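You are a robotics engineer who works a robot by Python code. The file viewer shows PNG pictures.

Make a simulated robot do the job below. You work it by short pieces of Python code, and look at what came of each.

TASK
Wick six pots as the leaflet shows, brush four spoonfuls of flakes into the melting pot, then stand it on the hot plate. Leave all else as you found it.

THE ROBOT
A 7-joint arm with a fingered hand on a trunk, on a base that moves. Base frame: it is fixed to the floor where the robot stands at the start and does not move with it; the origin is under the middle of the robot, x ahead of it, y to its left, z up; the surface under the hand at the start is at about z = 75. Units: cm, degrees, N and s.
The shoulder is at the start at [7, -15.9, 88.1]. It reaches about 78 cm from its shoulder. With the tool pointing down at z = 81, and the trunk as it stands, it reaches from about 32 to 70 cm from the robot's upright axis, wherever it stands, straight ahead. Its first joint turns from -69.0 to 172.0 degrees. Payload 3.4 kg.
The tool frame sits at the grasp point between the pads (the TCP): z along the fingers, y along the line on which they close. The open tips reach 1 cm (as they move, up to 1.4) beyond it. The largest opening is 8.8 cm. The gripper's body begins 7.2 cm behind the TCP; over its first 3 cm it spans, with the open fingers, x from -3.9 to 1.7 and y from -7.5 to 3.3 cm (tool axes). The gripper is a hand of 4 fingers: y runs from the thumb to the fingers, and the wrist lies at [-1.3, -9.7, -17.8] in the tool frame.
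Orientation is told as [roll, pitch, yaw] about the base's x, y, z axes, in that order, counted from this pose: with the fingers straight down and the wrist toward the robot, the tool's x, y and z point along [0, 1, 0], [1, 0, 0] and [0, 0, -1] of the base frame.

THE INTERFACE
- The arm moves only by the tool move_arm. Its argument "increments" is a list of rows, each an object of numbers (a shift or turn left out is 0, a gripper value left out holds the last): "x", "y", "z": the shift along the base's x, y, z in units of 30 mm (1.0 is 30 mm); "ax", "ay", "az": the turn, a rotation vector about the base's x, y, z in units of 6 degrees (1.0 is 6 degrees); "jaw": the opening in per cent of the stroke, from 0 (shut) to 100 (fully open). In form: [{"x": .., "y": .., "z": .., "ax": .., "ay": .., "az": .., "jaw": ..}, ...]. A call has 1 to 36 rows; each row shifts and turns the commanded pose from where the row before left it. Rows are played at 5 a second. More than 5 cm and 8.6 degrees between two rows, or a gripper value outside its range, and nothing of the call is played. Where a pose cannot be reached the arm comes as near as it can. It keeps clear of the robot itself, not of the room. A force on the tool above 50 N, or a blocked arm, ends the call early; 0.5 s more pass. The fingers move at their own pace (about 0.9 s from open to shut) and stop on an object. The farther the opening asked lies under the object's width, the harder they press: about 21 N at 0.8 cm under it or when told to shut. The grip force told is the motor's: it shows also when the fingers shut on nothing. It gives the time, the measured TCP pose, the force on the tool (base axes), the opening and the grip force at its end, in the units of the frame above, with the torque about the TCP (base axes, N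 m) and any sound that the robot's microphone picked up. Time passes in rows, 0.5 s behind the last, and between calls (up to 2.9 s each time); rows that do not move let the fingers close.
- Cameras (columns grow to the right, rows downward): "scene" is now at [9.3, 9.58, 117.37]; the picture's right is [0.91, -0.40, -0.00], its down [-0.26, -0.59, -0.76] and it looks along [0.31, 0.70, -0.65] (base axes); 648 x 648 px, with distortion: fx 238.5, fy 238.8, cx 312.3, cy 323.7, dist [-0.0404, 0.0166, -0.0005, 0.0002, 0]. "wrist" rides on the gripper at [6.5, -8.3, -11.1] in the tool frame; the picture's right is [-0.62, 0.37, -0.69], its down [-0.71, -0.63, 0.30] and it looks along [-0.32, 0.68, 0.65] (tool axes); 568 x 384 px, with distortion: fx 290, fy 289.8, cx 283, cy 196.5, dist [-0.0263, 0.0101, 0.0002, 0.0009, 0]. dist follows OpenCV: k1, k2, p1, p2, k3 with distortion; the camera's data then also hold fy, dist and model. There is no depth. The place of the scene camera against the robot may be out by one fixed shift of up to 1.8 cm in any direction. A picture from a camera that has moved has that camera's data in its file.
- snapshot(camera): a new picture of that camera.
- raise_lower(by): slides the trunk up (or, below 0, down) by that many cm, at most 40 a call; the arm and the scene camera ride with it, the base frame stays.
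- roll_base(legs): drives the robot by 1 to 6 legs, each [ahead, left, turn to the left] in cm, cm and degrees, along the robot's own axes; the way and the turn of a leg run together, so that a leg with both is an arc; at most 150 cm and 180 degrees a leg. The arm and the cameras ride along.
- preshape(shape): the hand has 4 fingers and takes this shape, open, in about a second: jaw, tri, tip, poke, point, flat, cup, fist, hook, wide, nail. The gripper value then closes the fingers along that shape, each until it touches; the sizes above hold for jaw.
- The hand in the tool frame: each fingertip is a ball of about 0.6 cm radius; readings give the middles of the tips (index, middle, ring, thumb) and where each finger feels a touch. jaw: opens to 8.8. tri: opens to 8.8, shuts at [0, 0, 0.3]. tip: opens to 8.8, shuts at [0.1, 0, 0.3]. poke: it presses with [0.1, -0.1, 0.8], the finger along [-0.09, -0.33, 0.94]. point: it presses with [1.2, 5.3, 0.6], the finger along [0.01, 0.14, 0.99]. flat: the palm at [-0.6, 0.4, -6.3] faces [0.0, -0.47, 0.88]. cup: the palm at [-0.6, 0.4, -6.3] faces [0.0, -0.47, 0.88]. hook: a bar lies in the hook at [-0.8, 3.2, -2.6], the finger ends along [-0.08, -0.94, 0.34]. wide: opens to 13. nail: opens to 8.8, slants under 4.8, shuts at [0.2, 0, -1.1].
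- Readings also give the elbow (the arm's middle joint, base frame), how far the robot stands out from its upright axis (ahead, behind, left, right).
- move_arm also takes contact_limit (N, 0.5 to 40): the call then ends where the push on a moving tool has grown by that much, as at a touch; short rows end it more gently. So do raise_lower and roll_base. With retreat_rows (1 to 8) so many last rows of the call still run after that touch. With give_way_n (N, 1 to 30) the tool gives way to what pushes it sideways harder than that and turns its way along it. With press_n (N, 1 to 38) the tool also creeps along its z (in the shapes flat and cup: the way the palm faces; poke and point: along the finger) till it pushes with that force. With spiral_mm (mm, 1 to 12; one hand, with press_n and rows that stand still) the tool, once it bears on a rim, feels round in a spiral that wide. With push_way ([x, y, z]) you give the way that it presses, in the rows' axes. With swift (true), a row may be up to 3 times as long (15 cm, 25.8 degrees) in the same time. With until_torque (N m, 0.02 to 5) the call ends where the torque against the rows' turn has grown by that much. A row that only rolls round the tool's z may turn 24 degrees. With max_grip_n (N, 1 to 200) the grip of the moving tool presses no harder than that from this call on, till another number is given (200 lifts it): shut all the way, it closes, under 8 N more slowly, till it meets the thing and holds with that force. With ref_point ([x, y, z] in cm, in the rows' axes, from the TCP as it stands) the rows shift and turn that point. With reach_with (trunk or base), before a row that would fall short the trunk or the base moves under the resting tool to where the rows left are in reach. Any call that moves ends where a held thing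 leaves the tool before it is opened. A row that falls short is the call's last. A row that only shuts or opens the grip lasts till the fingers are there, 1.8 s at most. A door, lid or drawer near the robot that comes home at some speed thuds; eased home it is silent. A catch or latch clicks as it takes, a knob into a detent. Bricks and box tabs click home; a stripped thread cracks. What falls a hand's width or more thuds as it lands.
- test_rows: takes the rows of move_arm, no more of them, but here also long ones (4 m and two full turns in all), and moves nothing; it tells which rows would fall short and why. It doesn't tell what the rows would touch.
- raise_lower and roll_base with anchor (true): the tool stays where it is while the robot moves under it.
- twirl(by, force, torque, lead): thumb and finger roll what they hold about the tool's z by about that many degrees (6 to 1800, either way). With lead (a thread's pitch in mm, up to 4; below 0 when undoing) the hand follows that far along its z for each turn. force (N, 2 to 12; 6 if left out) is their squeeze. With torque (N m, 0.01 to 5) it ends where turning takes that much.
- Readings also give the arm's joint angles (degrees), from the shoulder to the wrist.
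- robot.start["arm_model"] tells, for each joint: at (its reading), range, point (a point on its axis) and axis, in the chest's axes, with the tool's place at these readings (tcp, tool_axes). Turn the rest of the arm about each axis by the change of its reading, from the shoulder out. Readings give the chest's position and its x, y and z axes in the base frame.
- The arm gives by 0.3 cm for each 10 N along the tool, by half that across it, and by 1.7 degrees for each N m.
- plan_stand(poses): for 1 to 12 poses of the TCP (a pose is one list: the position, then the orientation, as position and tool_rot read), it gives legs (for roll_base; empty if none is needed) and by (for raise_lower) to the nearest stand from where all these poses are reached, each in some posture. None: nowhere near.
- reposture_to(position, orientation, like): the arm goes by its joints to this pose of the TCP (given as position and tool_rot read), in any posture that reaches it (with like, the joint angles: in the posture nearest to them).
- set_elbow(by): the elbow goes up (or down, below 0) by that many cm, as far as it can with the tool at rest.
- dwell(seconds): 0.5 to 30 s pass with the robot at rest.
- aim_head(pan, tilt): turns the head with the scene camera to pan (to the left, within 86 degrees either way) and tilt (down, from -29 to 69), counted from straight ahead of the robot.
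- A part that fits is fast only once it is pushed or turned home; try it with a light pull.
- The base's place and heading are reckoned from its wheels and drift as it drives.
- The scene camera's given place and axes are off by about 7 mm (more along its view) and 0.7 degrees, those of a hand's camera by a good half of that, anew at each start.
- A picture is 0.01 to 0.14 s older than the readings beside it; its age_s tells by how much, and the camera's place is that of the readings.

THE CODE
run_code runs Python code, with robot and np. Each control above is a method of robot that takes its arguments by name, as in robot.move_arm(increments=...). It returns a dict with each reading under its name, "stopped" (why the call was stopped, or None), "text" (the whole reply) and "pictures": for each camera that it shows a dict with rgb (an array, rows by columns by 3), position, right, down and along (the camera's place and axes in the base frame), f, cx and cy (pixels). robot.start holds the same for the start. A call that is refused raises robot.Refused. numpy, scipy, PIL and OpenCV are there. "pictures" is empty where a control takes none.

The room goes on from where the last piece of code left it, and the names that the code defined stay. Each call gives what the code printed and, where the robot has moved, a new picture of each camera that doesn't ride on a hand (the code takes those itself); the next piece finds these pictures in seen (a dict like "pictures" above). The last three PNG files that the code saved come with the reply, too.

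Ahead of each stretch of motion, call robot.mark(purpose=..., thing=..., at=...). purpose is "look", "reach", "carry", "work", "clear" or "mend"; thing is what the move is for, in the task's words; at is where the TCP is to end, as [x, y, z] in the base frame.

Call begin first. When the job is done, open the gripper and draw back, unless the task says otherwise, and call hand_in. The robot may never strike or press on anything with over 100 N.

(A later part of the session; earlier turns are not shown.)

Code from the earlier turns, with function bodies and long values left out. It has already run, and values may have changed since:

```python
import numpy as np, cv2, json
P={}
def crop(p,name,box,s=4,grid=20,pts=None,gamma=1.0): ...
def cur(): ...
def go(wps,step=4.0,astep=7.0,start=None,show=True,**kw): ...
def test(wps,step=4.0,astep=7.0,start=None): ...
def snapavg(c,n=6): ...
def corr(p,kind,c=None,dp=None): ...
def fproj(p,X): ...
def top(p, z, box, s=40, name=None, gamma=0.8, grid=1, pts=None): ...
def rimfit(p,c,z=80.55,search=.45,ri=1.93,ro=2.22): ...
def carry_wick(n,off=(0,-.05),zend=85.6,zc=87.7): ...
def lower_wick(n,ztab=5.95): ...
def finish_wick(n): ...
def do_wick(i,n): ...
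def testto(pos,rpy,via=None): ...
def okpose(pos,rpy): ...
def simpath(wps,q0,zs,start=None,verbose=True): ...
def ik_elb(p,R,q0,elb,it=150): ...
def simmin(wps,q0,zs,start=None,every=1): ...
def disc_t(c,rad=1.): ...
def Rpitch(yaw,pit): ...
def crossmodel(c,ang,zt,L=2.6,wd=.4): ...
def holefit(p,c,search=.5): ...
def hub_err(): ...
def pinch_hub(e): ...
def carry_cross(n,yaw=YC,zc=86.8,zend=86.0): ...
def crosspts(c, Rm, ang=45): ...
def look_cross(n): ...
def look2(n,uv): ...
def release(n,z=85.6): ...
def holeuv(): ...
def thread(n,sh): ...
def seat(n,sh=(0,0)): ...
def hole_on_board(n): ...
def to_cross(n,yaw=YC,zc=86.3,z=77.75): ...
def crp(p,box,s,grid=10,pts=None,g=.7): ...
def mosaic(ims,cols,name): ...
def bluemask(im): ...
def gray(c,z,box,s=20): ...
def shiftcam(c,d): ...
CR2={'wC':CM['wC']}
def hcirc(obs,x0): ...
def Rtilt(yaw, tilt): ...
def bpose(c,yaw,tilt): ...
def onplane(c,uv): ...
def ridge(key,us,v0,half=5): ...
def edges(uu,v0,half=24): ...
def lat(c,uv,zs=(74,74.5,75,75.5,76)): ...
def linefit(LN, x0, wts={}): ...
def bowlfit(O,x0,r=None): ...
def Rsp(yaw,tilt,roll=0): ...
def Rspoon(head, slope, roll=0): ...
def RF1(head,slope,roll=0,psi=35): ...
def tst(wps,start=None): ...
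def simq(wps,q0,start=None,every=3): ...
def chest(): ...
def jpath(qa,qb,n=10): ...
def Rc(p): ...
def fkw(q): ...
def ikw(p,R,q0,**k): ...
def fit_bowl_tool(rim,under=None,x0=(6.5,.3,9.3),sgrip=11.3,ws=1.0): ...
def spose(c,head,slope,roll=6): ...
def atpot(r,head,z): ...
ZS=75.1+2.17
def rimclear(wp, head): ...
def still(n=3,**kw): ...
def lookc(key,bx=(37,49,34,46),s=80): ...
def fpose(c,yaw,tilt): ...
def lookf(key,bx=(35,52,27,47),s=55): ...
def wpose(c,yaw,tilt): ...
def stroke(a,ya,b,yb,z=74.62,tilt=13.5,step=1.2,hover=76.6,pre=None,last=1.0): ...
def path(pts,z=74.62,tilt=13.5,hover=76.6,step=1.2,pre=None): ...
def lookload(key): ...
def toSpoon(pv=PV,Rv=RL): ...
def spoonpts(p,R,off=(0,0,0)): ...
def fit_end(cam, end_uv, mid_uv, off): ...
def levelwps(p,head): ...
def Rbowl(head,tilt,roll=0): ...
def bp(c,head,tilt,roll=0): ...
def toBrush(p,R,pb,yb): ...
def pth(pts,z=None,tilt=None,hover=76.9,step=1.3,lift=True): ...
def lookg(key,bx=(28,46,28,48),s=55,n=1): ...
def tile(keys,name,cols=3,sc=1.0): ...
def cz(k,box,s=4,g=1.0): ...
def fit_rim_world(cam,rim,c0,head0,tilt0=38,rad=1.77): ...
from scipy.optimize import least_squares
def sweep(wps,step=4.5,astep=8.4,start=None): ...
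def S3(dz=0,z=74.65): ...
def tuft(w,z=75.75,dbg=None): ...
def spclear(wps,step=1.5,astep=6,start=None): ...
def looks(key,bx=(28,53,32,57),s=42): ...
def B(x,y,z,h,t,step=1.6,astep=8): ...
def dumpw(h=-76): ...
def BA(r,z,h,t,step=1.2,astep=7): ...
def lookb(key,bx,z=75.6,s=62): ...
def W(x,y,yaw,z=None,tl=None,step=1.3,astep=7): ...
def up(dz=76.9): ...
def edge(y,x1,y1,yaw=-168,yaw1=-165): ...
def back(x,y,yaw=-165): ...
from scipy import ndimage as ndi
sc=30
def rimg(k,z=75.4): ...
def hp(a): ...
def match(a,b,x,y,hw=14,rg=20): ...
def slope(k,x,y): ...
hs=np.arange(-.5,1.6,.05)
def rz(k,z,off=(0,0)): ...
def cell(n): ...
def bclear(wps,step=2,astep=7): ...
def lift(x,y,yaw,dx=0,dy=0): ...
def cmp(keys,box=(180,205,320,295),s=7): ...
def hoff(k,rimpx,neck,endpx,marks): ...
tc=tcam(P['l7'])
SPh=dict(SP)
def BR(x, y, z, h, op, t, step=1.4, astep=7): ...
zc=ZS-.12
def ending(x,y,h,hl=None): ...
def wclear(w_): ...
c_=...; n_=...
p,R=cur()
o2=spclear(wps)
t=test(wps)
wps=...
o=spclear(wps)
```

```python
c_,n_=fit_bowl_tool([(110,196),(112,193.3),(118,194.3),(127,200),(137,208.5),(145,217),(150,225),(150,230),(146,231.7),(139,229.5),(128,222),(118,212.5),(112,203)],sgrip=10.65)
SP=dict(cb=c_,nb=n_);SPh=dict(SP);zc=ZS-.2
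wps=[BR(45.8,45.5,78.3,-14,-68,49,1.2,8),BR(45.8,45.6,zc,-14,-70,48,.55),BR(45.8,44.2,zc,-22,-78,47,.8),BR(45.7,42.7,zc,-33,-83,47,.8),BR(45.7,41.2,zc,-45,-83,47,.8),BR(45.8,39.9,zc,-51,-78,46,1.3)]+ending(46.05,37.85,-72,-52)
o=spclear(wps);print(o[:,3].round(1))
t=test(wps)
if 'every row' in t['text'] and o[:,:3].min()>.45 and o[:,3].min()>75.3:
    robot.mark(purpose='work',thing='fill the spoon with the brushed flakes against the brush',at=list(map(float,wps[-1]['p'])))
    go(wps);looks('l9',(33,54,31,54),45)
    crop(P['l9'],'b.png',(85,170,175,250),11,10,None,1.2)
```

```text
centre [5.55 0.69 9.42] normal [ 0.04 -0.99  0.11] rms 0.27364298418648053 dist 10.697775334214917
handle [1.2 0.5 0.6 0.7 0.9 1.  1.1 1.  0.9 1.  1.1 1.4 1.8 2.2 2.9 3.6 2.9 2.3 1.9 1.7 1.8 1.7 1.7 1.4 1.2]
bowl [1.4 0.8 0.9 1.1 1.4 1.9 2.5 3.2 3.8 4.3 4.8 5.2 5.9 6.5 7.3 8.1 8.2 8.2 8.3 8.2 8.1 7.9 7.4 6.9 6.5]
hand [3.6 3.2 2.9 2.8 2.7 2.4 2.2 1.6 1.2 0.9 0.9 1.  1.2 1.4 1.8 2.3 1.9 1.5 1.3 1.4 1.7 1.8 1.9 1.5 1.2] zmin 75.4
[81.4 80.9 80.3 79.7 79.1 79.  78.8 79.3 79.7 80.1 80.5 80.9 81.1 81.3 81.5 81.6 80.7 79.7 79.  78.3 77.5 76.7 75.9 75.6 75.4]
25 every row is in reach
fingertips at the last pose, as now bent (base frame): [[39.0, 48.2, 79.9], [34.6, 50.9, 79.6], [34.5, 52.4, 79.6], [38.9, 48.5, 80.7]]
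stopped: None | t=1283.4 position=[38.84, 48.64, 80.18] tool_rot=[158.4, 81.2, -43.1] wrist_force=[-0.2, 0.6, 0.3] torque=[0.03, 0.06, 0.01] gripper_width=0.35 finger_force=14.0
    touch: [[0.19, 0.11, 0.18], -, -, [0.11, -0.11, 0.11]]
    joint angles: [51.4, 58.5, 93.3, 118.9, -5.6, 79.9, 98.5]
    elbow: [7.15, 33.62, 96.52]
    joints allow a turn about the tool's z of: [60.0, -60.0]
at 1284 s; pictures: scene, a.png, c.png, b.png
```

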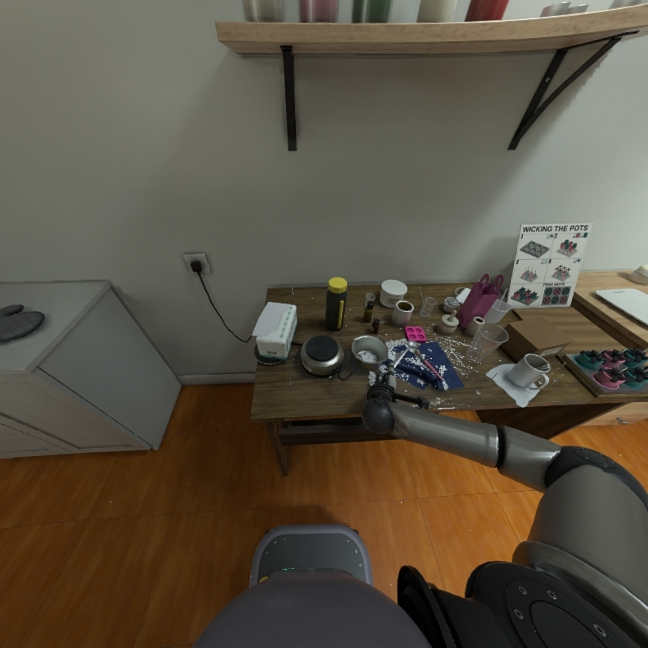

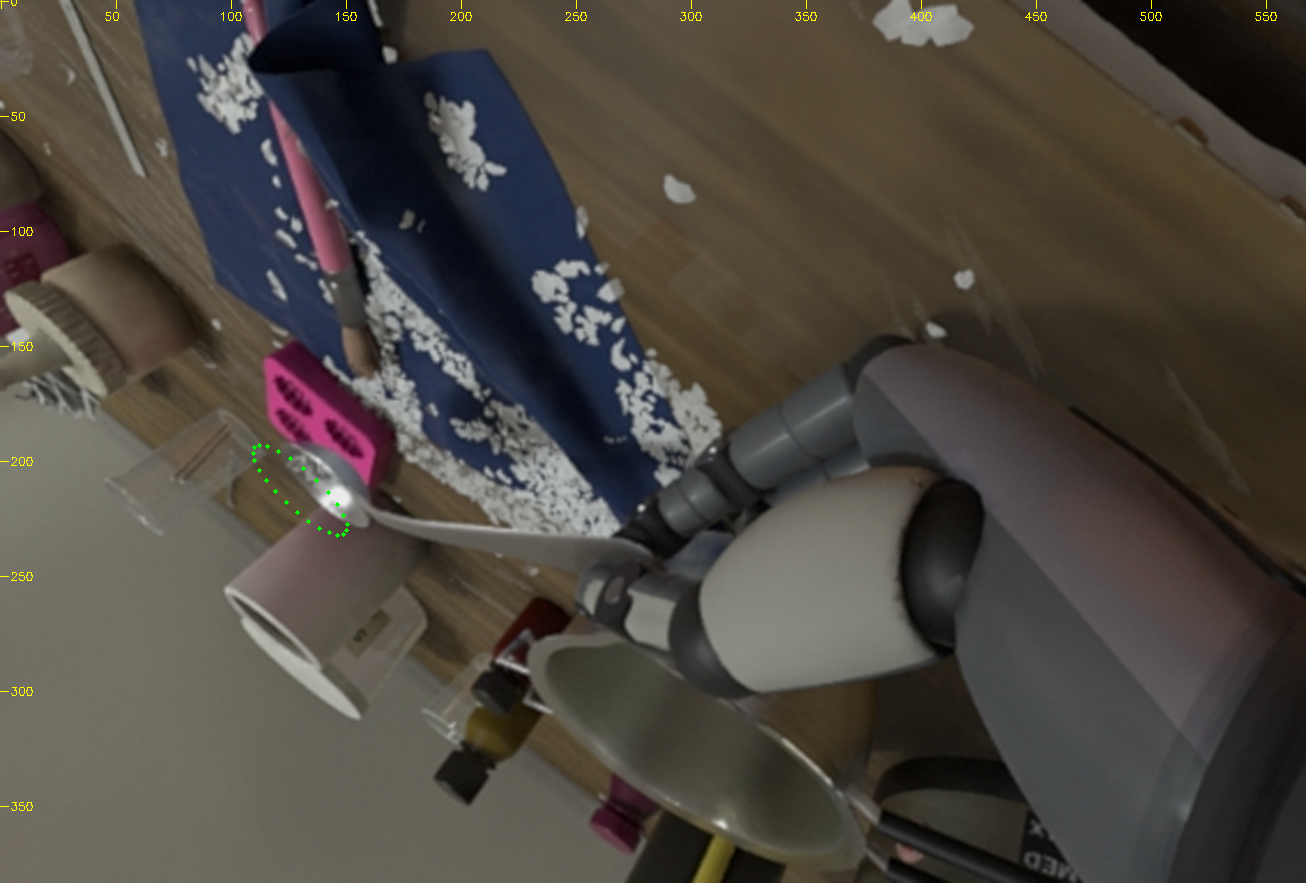

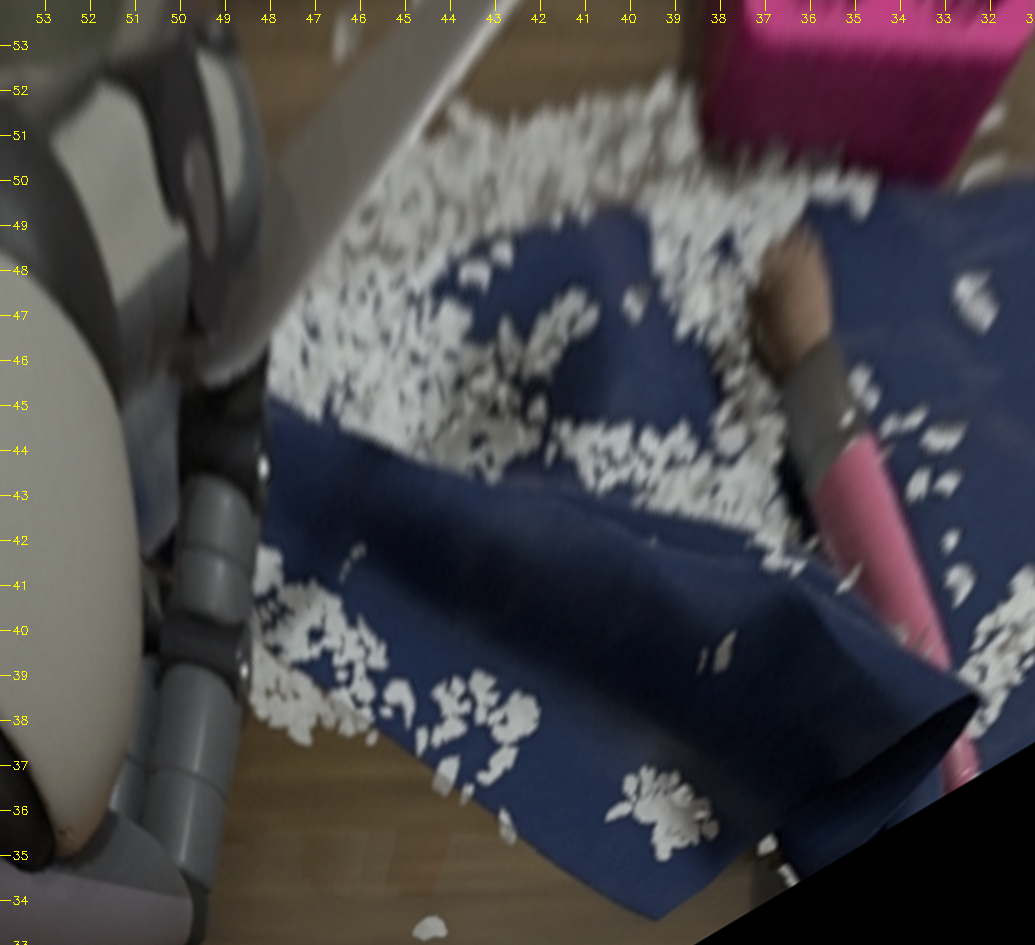

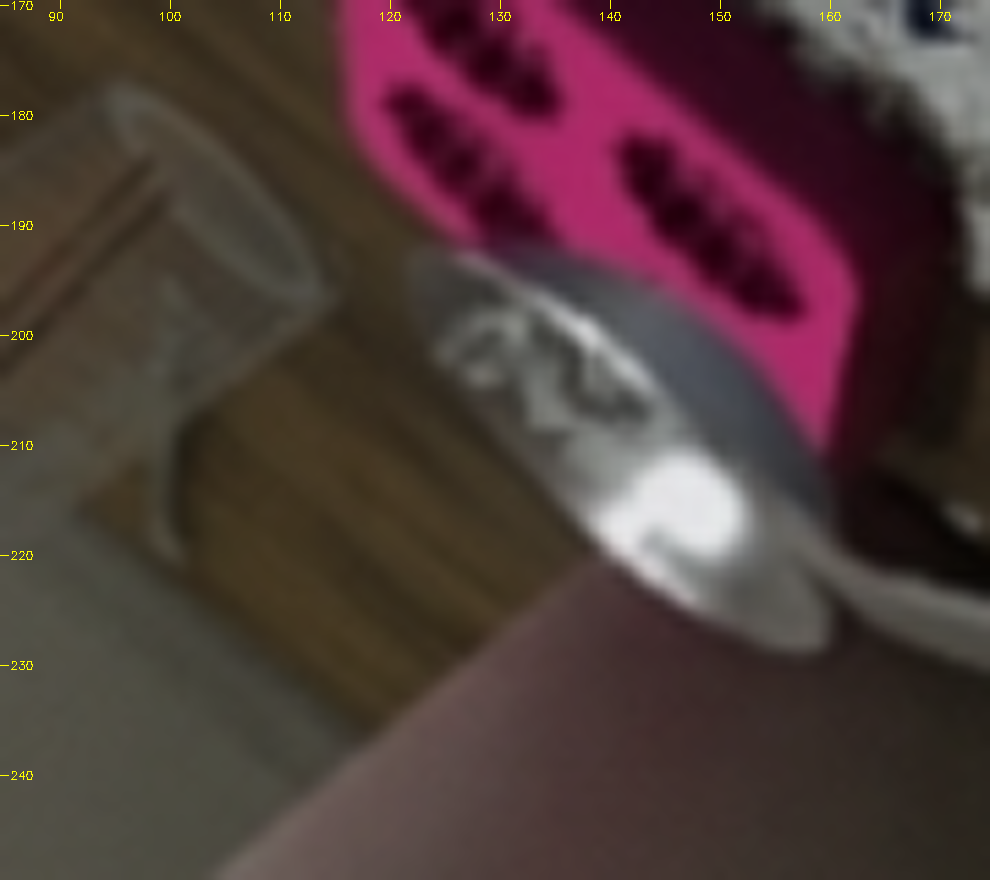

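```python
c_,n_=fit_bowl_tool([(122,194.5),(124.5,192.3),(130,194),(138,200),(146,207),(154,215.5),(159,222.5),(159.7,227),(156,229),(148,225.5),(139,218.3),(130,208),(124,200)],sgrip=10.65)
SP=dict(cb=c_,nb=n_);p,R=cur();print(p+R@c_,R@n_)
wps=[dict(p=list(p+[-.6,-.3,2.2]),R=R,step=1.5,astep=6),B(43.3,40.6,85.2,-55,3,2.0,5),B(42.7,44.5,87.6,-64,4,2.4,6),B(43.6,50.5,87.2,-70,7,2.2,6),B(44.6,53.6,86.2,-72,17,1.6,7),B(44.8,54.2,83.4,-72,40,1.5,8),B(44.8,54.4,81.3,-72,65,1.5,8.4),B(44.8,54.5,80.8,-72,90,1.5,8.4)]
o=spclear(wps)
SP=SPh;o2=spclear(wps);SP=dict(cb=c_,nb=n_)
t=test(wps)
if 'every row' in t['text'] and min(o[:,:3].min(),o2[:,:3].min())>.55:
    robot.mark(purpose='carry',thing='make-up spoonful of flakes into the melting pot',at=list(map(float,wps[-1]['p'])))
    r=go(wps)
    w=snapavg('wrist',3);P['d9']=w;CR2['d9']=corr(w,'w');print(CR2['d9']['position'])
    crop(w,'b.png',(0,110,280,290),4.5,10,fproj(tc,spoonpts([0,0,0],np.eye(3))[:24]),1.0)
    s=snapavg('scene',1);P['d9s']=s;CR2['d9s']=corr(s,'s')
    top(CR2['d9s'],75.4,(32,54,28,56),40,'a.png',.8)
```

```text
centre [5.13 1.44 9.54] normal [ 0.03 -0.78  0.63] rms 0.2615439319549223 dist 10.670155371816106
[45.91 40.31 80.4 ] [ 0.48 -0.17  0.86]
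handle [1.3 2.2 2.  1.8 1.7 1.7 1.8 1.9 1.  1.1 1.4 1.2 1.2 1.2 1.4 2.2 2.9 3.1 2.9 2.6 2.2 2.  1.8 1.6 1.8 2.  2.1 2.3]
bowl [6.3 6.7 6.7 6.7 6.6 6.6 6.6 6.5 5.8 5.3 5.2 4.4 3.9 3.8 4.1 4.3 4.8 4.6 4.  3.2 2.3 2.1 1.8 1.3 1.4 1.4 1.3 1.1]
hand [0.8 1.5 1.3 1.3 1.3 1.4 1.6 1.8 0.9 0.3 0.4 0.4 0.4 0.3 0.6 1.3 2.4 3.6 4.  4.5 5.1 5.5 6.1 6.8 7.4 7.9 8.4 8.9] zmin 72.2
handle [1.3 2.2 2.  1.8 1.7 1.7 1.8 1.9 1.1 1.1 1.4 1.2 1.2 1.2 1.4 2.3 3.  3.4 3.2 3.  2.6 2.4 2.3 2.1 2.3 2.5 2.6 2.8]
bowl [6.7 7.1 7.1 7.1 7.1 7.1 7.  7.  6.3 5.9 5.7 4.9 4.4 4.3 4.5 4.7 4.9 4.8 4.2 3.5 2.7 2.5 2.2 1.8 1.9 1.9 1.8 1.7]
hand [0.8 1.5 1.3 1.3 1.3 1.4 1.6 1.8 0.9 0.3 0.4 0.4 0.4 0.3 0.6 1.3 2.4 3.6 4.  4.5 5.1 5.5 6.1 6.8 7.4 7.9 8.4 8.9] zmin 72.2
28 every row is in reach
fingertips at the last pose, as now bent (base frame): [[42.9, 60.4, 90.1], [40.6, 62.7, 94.2], [41.3, 63.2, 95.4], [42.8, 59.9, 90.6]]
at 1287 s; pictures: scene
```

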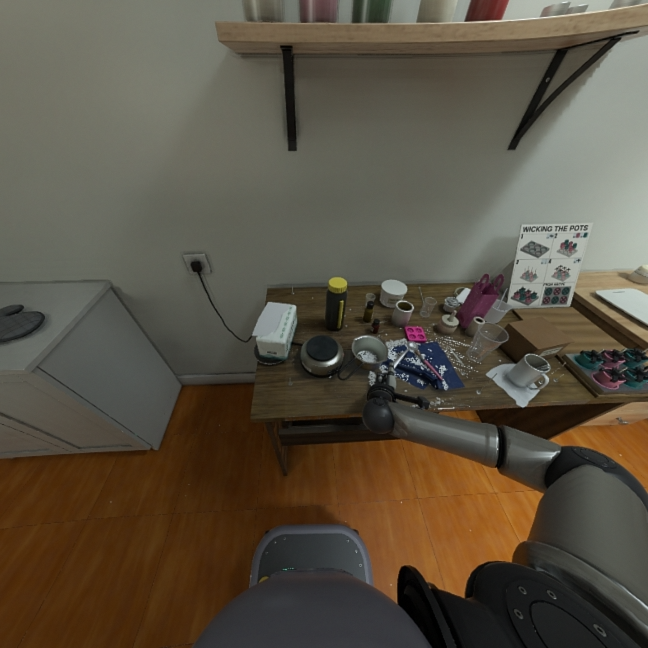

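```python
def fitb(rim,sgrip=10.65,n0=(0.02,.12),c0=(5.1,.8,9.6)):
    t=np.linspace(0,2*np.pi,360)
    def res(x):
        c=x[:3];n=np.array([x[3],-1,x[4]]);n/=np.linalg.norm(n)
        e1=np.cross(n,[1,0,0]);e1/=np.linalg.norm(e1);e2=np.cross(n,e1)
        C=fproj(tc,c+1.77*(np.outer(np.cos(t),e1)+np.outer(np.sin(t),e2))).astype(np.float32)
        out=[cv2.pointPolygonTest(C.reshape(-1,1,2),(float(a),float(b)),True) for a,b in rim]
        return out+[(np.linalg.norm(c-[0,0,.3])-sgrip)*5,(x[3]-n0[0])*3,(x[4]-n0[1])*6]
    f=least_squares(res,[*c0,n0[0]+1e-2,n0[1]],diff_step=2e-3,bounds=([3,-2,8,-.5,-.15],[8,4,11,.5,.35]));c=f.x[:3];n=np.array([f.x[3],-1,f.x[4]]);n/=np.linalg.norm(n)
    print('centre',c,'normal',n,'rms',np.std(f.fun));return c,n
c_,n_=fitb([(122,194.5),(124.5,192.3),(130,194),(138,200),(146,207),(154,215.5),(159,222.5),(159.7,227),(156,229),(148,225.5),(139,218.3),(130,208),(124,200)])
SP=dict(cb=c_,nb=n_);p,R=cur();print(p+R@c_,R@n_)
def ok(o,c=.55,z=75.3): return o[:,:3].min()>c and o[:,3].min()>z
wps=[dict(p=list(p+[-.6,-.3,2.2]),R=R,step=1.5,astep=6),B(43.3,40.6,85.2,-55,3,2.0,5),B(42.7,44.5,87.6,-64,4,2.4,6),B(43.6,50.5,87.2,-70,7,2.2,6),B(44.6,53.6,86.2,-72,17,1.6,7),B(44.8,54.2,83.4,-72,40,1.5,8),B(44.8,54.4,81.3,-72,65,1.5,8.4),B(44.8,54.5,80.8,-72,90,1.5,8.4)]
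o=spclear(wps)
SP=SPh;o2=spclear(wps);SP=dict(cb=c_,nb=n_)
if ok(o) and ok(o2) and n_[1]<-.95 and 'every row' in test(wps)['text']:
    robot.mark(purpose='carry',thing='make-up spoonful of flakes into the melting pot',at=list(map(float,wps[-1]['p'])))
    r=go(wps)
    w=snapavg('wrist',3);P['d9']=w;CR2['d9']=corr(w,'w');print(CR2['d9']['position'])
    crop(w,'b.png',(0,110,280,290),4.5,10,fproj(tc,spoonpts([0,0,0],np.eye(3))[:24]),1.0)
    s=snapavg('scene',1);P['d9s']=s;CR2['d9s']=corr(s,'s')
    top(CR2['d9s'],75.4,(32,54,28,56),40,'a.png',.8)
```

```text
centre [5.13 1.38 9.56] normal [ 0.05 -0.98  0.19] rms 0.2630329262343337
[45.91 40.3  80.47] [ 0.05 -0.01  1.  ]
handle [1.3 2.2 2.8 3.5 3.9 4.5 5.3 5.3 5.2 5.3 5.2 5.2 5.2 4.9 4.4 3.8 3.2 2.9 2.6 2.4 2.5 2.6 2.7 2.9]
bowl [6.3 6.7 6.6 6.5 5.8 5.3 5.2 4.4 3.9 3.8 4.1 4.3 4.8 4.6 3.9 3.1 2.3 2.  1.7 1.3 1.3 1.3 1.2 1.1]
hand [ 0.8  1.5  2.1  2.9  2.6  1.2  1.3  1.5  1.5  1.7  2.2  3.1  4.2  5.4  6.2  6.9  7.5  8.1  8.5  8.7  8.9  9.2  9.6 10.1] zmin 76.7
handle [1.3 2.2 2.9 3.7 4.1 4.8 5.5 5.3 5.4 5.3 5.4 5.5 5.5 5.3 4.9 4.4 3.8 3.5 3.2 3.  3.1 3.2 3.3 3.5]
bowl [6.7 7.1 7.1 7.1 6.5 6.  5.9 5.1 4.6 4.4 4.6 4.7 5.  5.1 4.4 3.7 2.9 2.6 2.3 2.  2.  2.  1.9 1.8]
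hand [ 0.8  1.5  2.1  2.9  2.6  1.2  1.3  1.5  1.5  1.7  2.2  3.1  4.2  5.4  6.2  6.9  7.5  8.1  8.5  8.7  8.9  9.2  9.6 10.1] zmin 76.7
24 every row is in reach
fingertips at the last pose, as now bent (base frame): [[44.1, 56.4, 91.3], [42.4, 56.4, 96.3], [43.3, 56.7, 97.5], [44.4, 55.8, 91.7]]
stopped: None | t=1295.3 position=[44.3, 56.15, 91.77] tool_rot=[-28.5, 10.7, 105.5] wrist_force=[0.3, -0.9, 0.0] torque=[-0.01, 0.01, 0.01] gripper_width=0.38 finger_force=13.9
    touch: [[0.23, 0.05, 0.19], -, -, [0.12, 0.05, 0.14]]
    joint angles: [70.0, 49.5, 123.5, 87.0, 96.4, 76.4, 93.5]
    elbow: [13.01, 36.07, 101.62]
    joints allow a turn about the tool's z of: [60.0, -360.0]
[35.62 46.53 99.83]
at 1297 s; pictures: scene, b.png, a.png
```

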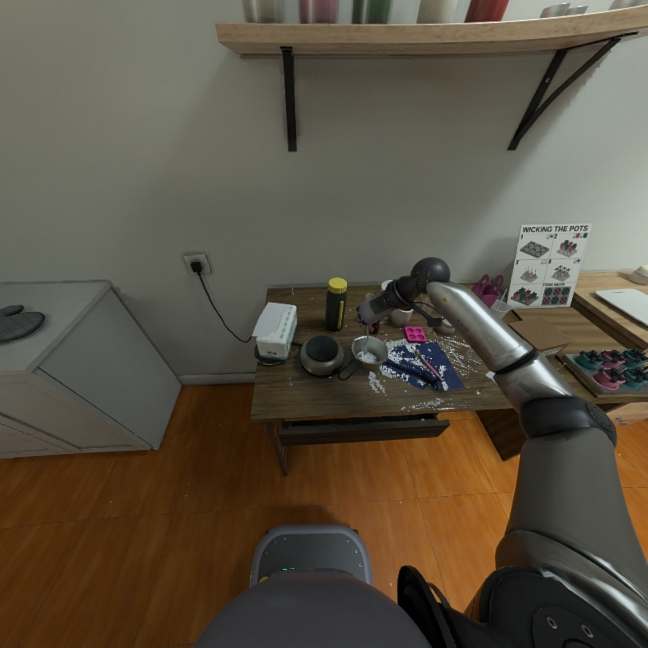

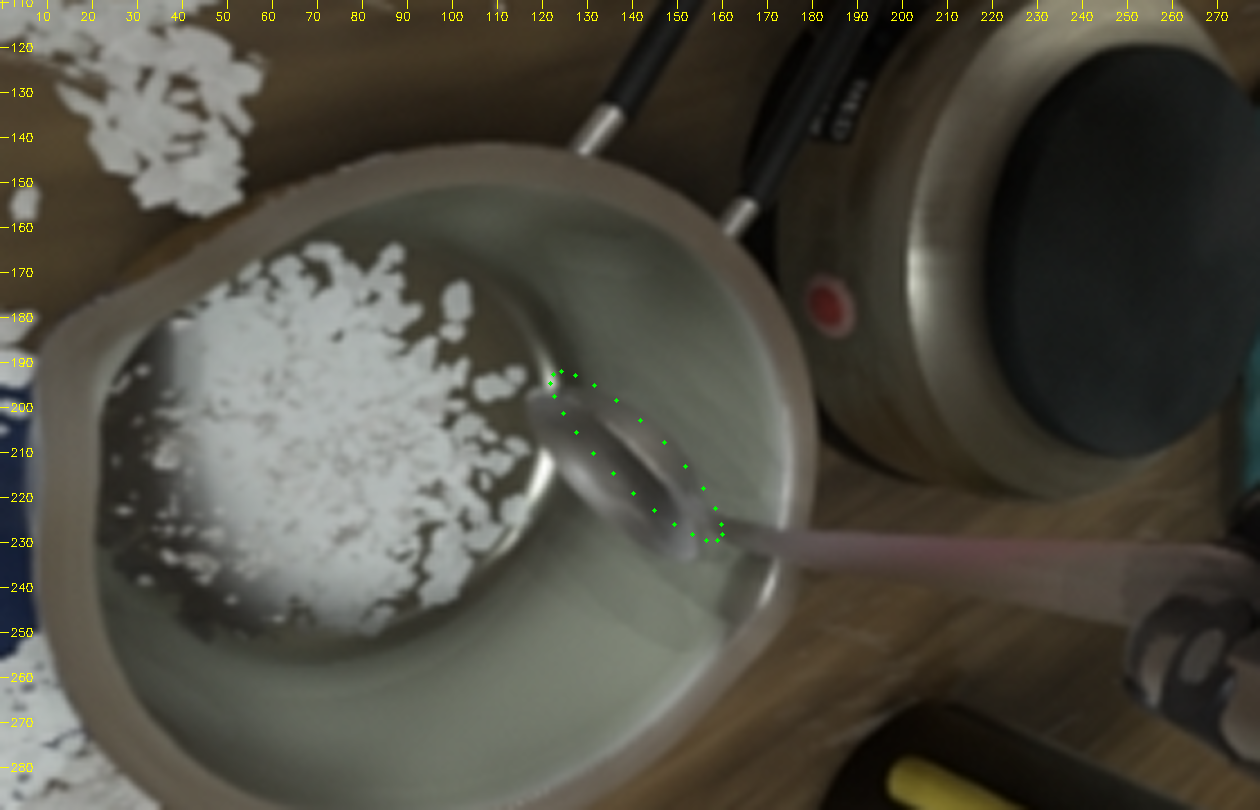

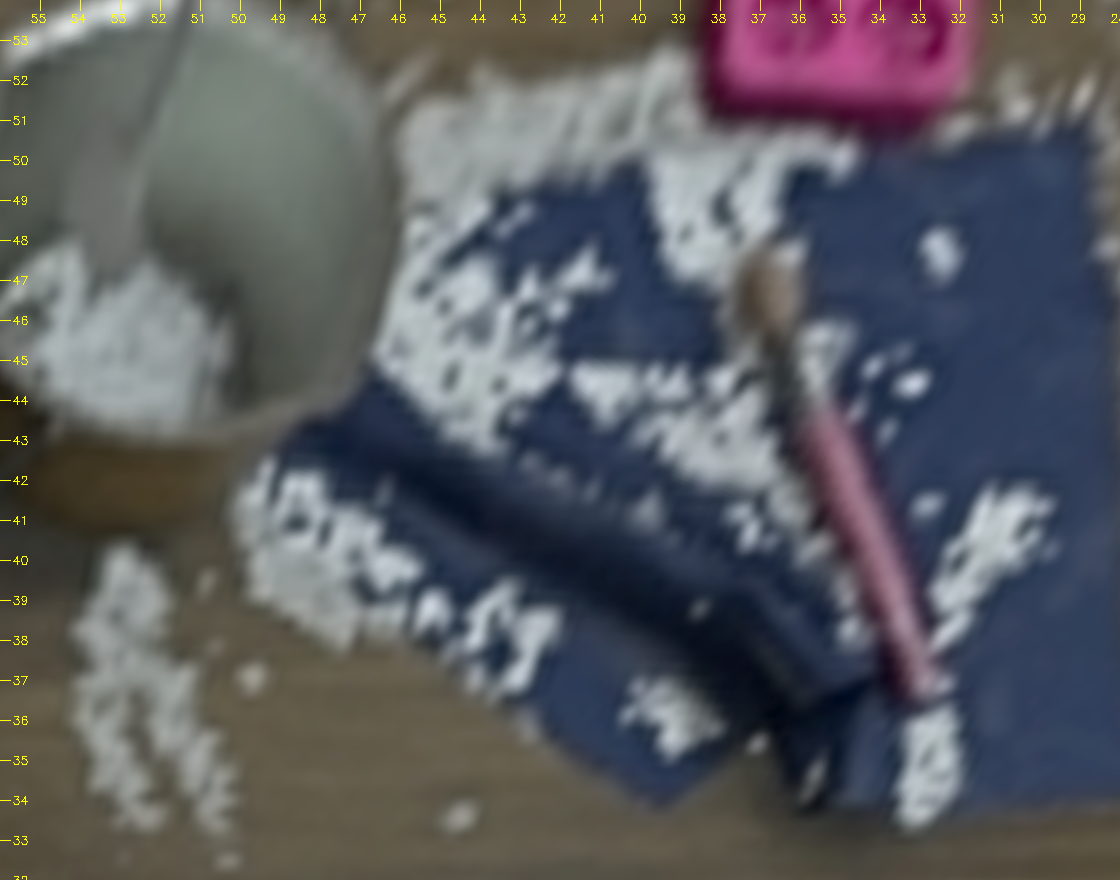

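```python
SP=dict(cb=np.array([5.15,.8,9.6]),nb=np.array([0.03,-1,.13]))
wps=[B(44.8,54,85,-70,82,2,8),B(43.2,47.6,85.3,-64,58,2.2,8)]
o=spclear(wps)
if ok(o):
    robot.mark(purpose='reach',thing='flakes in the valley of the mat',at=list(map(float,wps[-1]['p'])))
    go(wps)
    w=snapavg('wrist',3);P['e3']=w;CR2['e3']=corr(w,'w');print(CR2['e3']['position'])
    top(CR2['e3'],75.8,(39,50,48,59),80,'a.png',1.3)
    top(CR2['d9'],75.8,(39,50,48,59),80,'b.png',1.3)
    print(np.round([match(hp(rimg('d9')),hp(rimg('e3')),x,y) for x,y in [(42.8,55.4),(43.8,55.2),(45.3,55.7),(46.3,55),(39.5,52.5),(38.5,53)]],2))
```

```text
handle [4.7 6.2 6.6 6.1 5.5 5.1]
bowl [2.4 3.7 4.3 3.4 2.5 2.3]
hand [12.  13.8 13.1 12.6 12.  11.5] zmin 92.1
stopped: None | t=1298.6 position=[39.89, 54.04, 93.46] tool_rot=[-29.5, 39.6, 113.5] wrist_force=[0.3, -0.2, 0.2] torque=[-0.01, -0.01, 0.02] gripper_width=0.29 finger_force=14.4
    touch: [[0.2, 0.04, 0.15], -, -, [0.07, -0.06, 0.16]]
    joint angles: [77.2, 56.1, 114.9, 108.9, 78.6, 84.3, 97.1]
    elbow: [11.79, 34.24, 104.52]
    joints allow a turn about the tool's z of: [70.0, -360.0]
[ 30.73  47.8  103.83]
[[ 0.    0.19  0.97]
 [ 0.01  0.21  0.96]
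 [-0.02  0.17  0.84]
 [ 0.03  0.18  0.96]
 [-0.03  0.19  0.95]
 [-0.04  0.2   0.98]]
at 1299 s; pictures: scene, a.png, b.png
```

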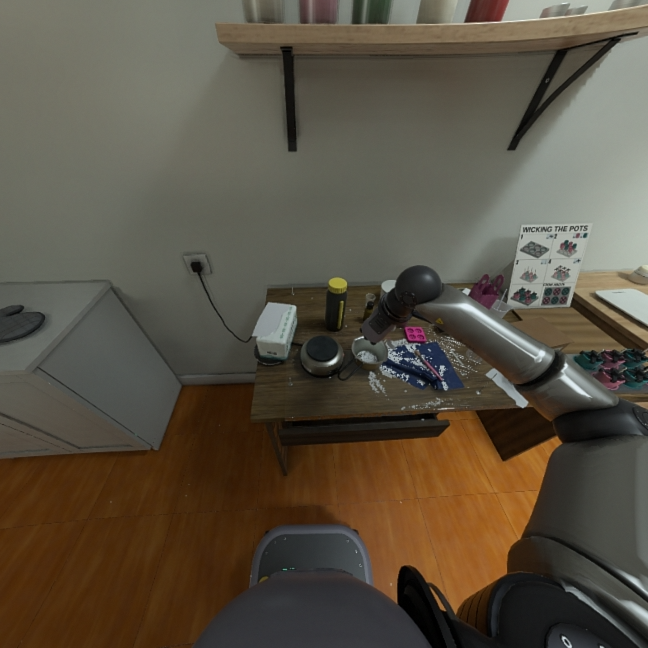

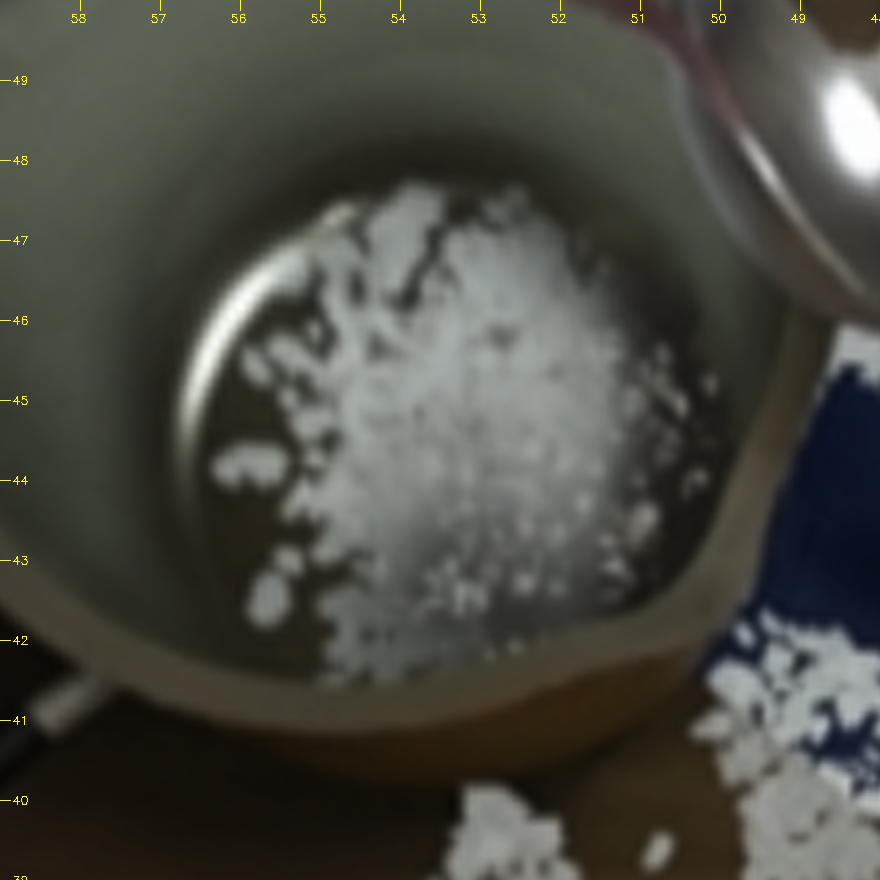

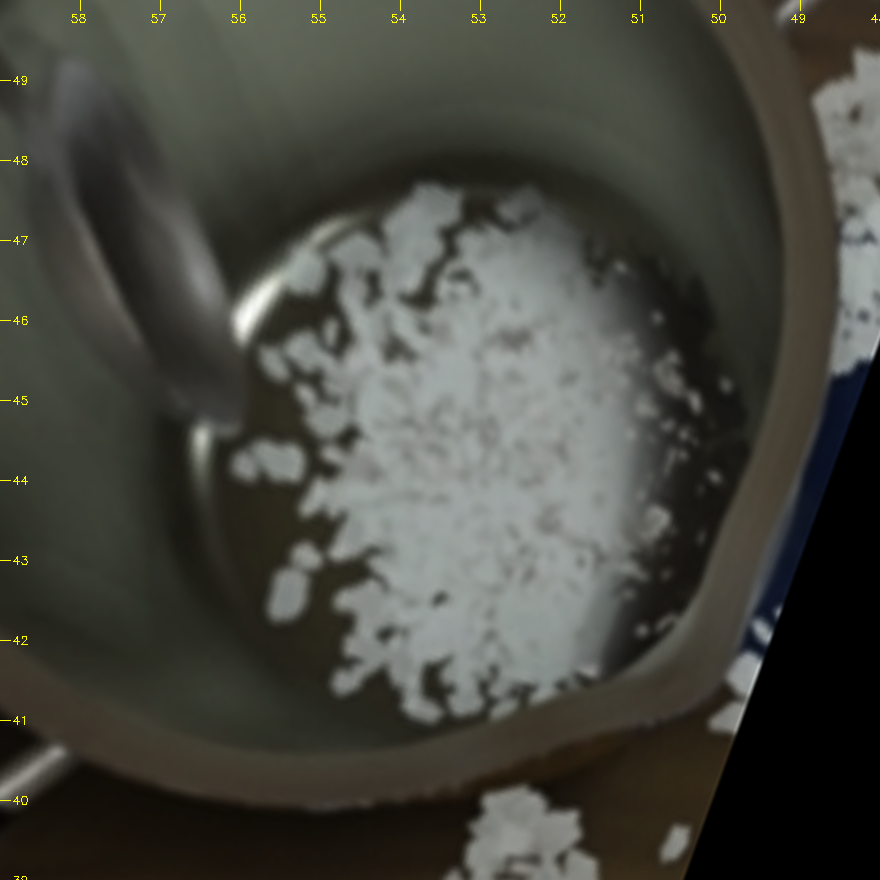

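```python
def hmap(k1,k2,off,sig=12):
    vol=[]
    for h in hs:
        a=rz(k1,75.4+h);b=rz(k2,75.4+h,off);vol.append(ndi.gaussian_filter(a*b,sig))
    vol=np.array(vol);H=hs[vol.argmax(0)]
    for x in np.arange(47,41.4,-.5):
        print(x,' '.join(f"{H[int((51-x)*sc),int((60-y)*sc)]:5.2f}" for y in np.arange(55.5,49.9,-.5)))
    return H
sc=30
H2=hmap('d9','e3',(0.005,.19))
crop(P['e3'],'b.png',(85,175,175,255),11,10,None,1.2)
```

```text
47.0 -0.25 -0.05  0.05  0.10  0.35  0.55  0.60  0.30  0.25  0.75  0.85  0.95
46.5 -0.00  0.10  0.15  0.20  0.45  0.60  0.40  0.40  0.50  0.60  0.85  1.15
46.0  0.10  0.25  0.30  0.35  0.50  0.40  0.40  0.60  0.70  0.55  0.65  0.95
45.5  0.10  0.30  0.40  0.45  0.45  0.50  0.70  0.75  0.70  0.55  0.55  0.95
45.0 -0.00  0.15  0.35  0.45  0.55  0.70  0.90  0.90  0.80  0.55  0.45  0.40
44.5 -0.00  0.15  0.35  0.60  0.80  0.95  1.10  1.10  0.70  0.50  0.40  0.30
44.0  0.05  0.20  0.40  0.75  1.10  1.35  1.35  1.25  1.05  0.50  0.40  0.45
43.5 -0.20  0.05  0.15  0.75  1.40  1.55  1.50  1.50  1.50  0.40  0.55  0.70
43.0 -0.15  0.05  0.20  0.45  1.55  1.55  1.50  1.50  1.55  0.50  0.75  1.10
42.5 -0.05  0.05  0.15  0.30  0.90  1.40  1.50  1.55  1.50  0.75  1.05  1.55
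42.0  0.20  0.05  0.15  0.25  0.30 -0.50 -0.50 -0.50  0.80  1.05  1.50 -0.25
41.5  0.45  0.40  0.40  0.35 -0.05  0.50 -0.45 -0.45 -0.45  1.15  1.40 -0.20
at 1299 s; pictures: b.png
```

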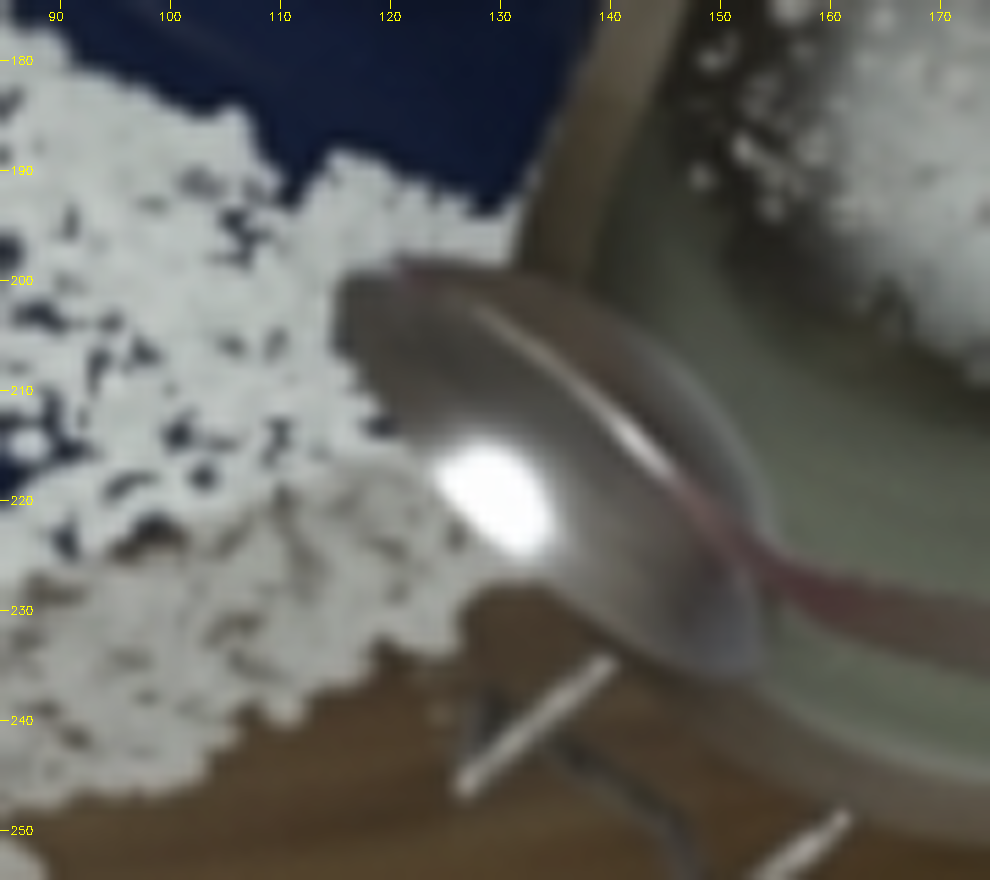

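```python
c_,n_=fitb([(115,202),(117,199.3),(123,200),(131,205),(140,212.5),(148,221),(153.5,229),(153.8,234),(150,236.3),(143,234),(133,227.5),(123,217.5),(117,208)])
SP=dict(cb=c_,nb=n_);SPh=dict(SP);zc=ZS-.28
wps=[BR(44.4,44.3,83.2,-40,-66,52,2,8),BR(44.6,44.6,79.6,-24,-72,49,1.6,8),BR(44.8,45.2,78.2,-21,-74,48,1.2,8),BR(44.8,45.3,zc-.2,-21,-76,48,.55),BR(44.5,43.4,zc-.15,-33,-84,47,.9),BR(44.3,41.5,zc-.05,-48,-90,47,.9),BR(43.8,39.3,zc,-58,-88,46,1.3),BR(43.6,38.2,zc,-60,-76,46,1.3)]+ending(43.95,36.5,-70,-60)
o=spclear(wps);print(len(o),o[:,3].round(1))
if ok(o,.5) and len(o)<=36 and 'every row' in test(wps)['text']:
    robot.mark(purpose='work',thing='fill the spoon with the brushed flakes against the brush',at=list(map(float,wps[-1]['p'])))
    go(wps);looks('l10',(33,54,31,54),45)
    crop(P['l10'],'b.png',(85,170,175,250),11,10,None,1.2)
```

```text
centre [5.08 0.75 9.71] normal [ 0.05 -0.99  0.12] rms 0.29639773030903244
handle [4.1 3.6 3.4 2.6 2.1 1.7 1.3 0.7 0.5 0.7 0.9 1.2 1.2 1.2 1.  0.9 1.  1.6 2.3 2.9 3.5 4.  4.5 3.9 3.3 2.9 2.7 2.6 2.6 2.4 2.2]
bowl [1.6 1.5 1.8 1.3 1.1 1.2 1.4 1.2 1.1 1.2 1.4 1.7 2.5 3.3 3.9 4.4 5.  6.  7.1 7.7 8.2 8.9 9.5 9.6 9.6 9.6 9.5 9.2 8.7 8.3 7.9]
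hand [10.4  9.4  8.4  7.3  6.2  5.2  4.5  3.9  3.4  3.2  3.1  3.   2.6  2.2  1.6  1.2  1.   1.1  1.4  2.   2.6  3.1  3.6  3.1  2.6  2.4  2.6  2.6  2.7  2.4  2.1] zmin 75.2
31 [91.  89.9 88.7 87.3 85.9 84.4 83.  81.9 80.8 80.2 79.6 79.1 79.3 79.4 79.8 80.1 80.4 80.8 81.1 81.4 81.7 81.8 81.9 80.9 80.  78.7 77.4 76.7 75.9 75.6 75.2]
at 1299 s; pictures: none, as the robot has not moved
```

```python
wps[2]=BR(44.75,45.05,78.2,-21,-74,48,1.2,8);wps[3]=BR(44.75,45.2,zc-.2,-21,-76,48,.55)
wps[-1]=B(43.2,38.6,82.6,-60,0,2.5,8)
o=spclear(wps)
if ok(o,.5) and len(o)<=36 and 'every row' in test(wps)['text']:
    robot.mark(purpose='work',thing='fill the spoon with the brushed flakes against the brush',at=list(map(float,wps[-1]['p'])))
    go(wps);looks('l10',(33,54,31,54),45)
    crop(P['l10'],'b.png',(85,170,175,250),11,10,None,1.2)
```

```text
handle [4.1 3.6 3.4 2.6 2.1 1.7 1.3 0.8 0.7 0.8 1.  1.3 1.2 1.2 1.  0.9 1.  1.6 2.3 2.9 3.5 4.  4.5 3.9 3.3 2.9 2.7 2.6 2.6 2.3 2.1]
bowl [1.6 1.5 1.8 1.3 1.1 1.2 1.4 1.3 1.2 1.3 1.5 1.8 2.5 3.3 3.9 4.4 5.  6.  7.1 7.7 8.2 8.9 9.5 9.6 9.6 9.6 9.5 9.2 8.7 8.2 7.9]
hand [10.4  9.4  8.4  7.3  6.2  5.2  4.5  3.9  3.5  3.3  3.2  3.1  2.6  2.2  1.6  1.2  1.   1.1  1.4  2.   2.6  3.1  3.6  3.1  2.6  2.4  2.6  2.6  2.7  2.2  1.9] zmin 75.9
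31 every row is in reach
fingertips at the last pose, as now bent (base frame): [[37.8, 47.9, 80.4], [34.0, 51.4, 80.3], [34.2, 52.9, 80.3], [37.7, 48.1, 81.2]]
stopped: None | t=1309.0 position=[37.79, 48.18, 80.67] tool_rot=[154.0, 82.5, -57.9] wrist_force=[0.6, 0.0, -0.3] torque=[0.02, 0.02, 0.01] gripper_width=0.25 finger_force=13.8
    touch: [[0.24, -0.04, 0.16], -, -, [0.07, -0.07, 0.06]]
    joint angles: [53.1, 53.8, 93.9, 118.1, -0.3, 92.3, 101.8]
    elbow: [9.0, 34.96, 95.94]
    joints allow a turn about the tool's z of: [60.0, -40.0]
at 1309 s; pictures: scene, a.png, c.png, b.png
```

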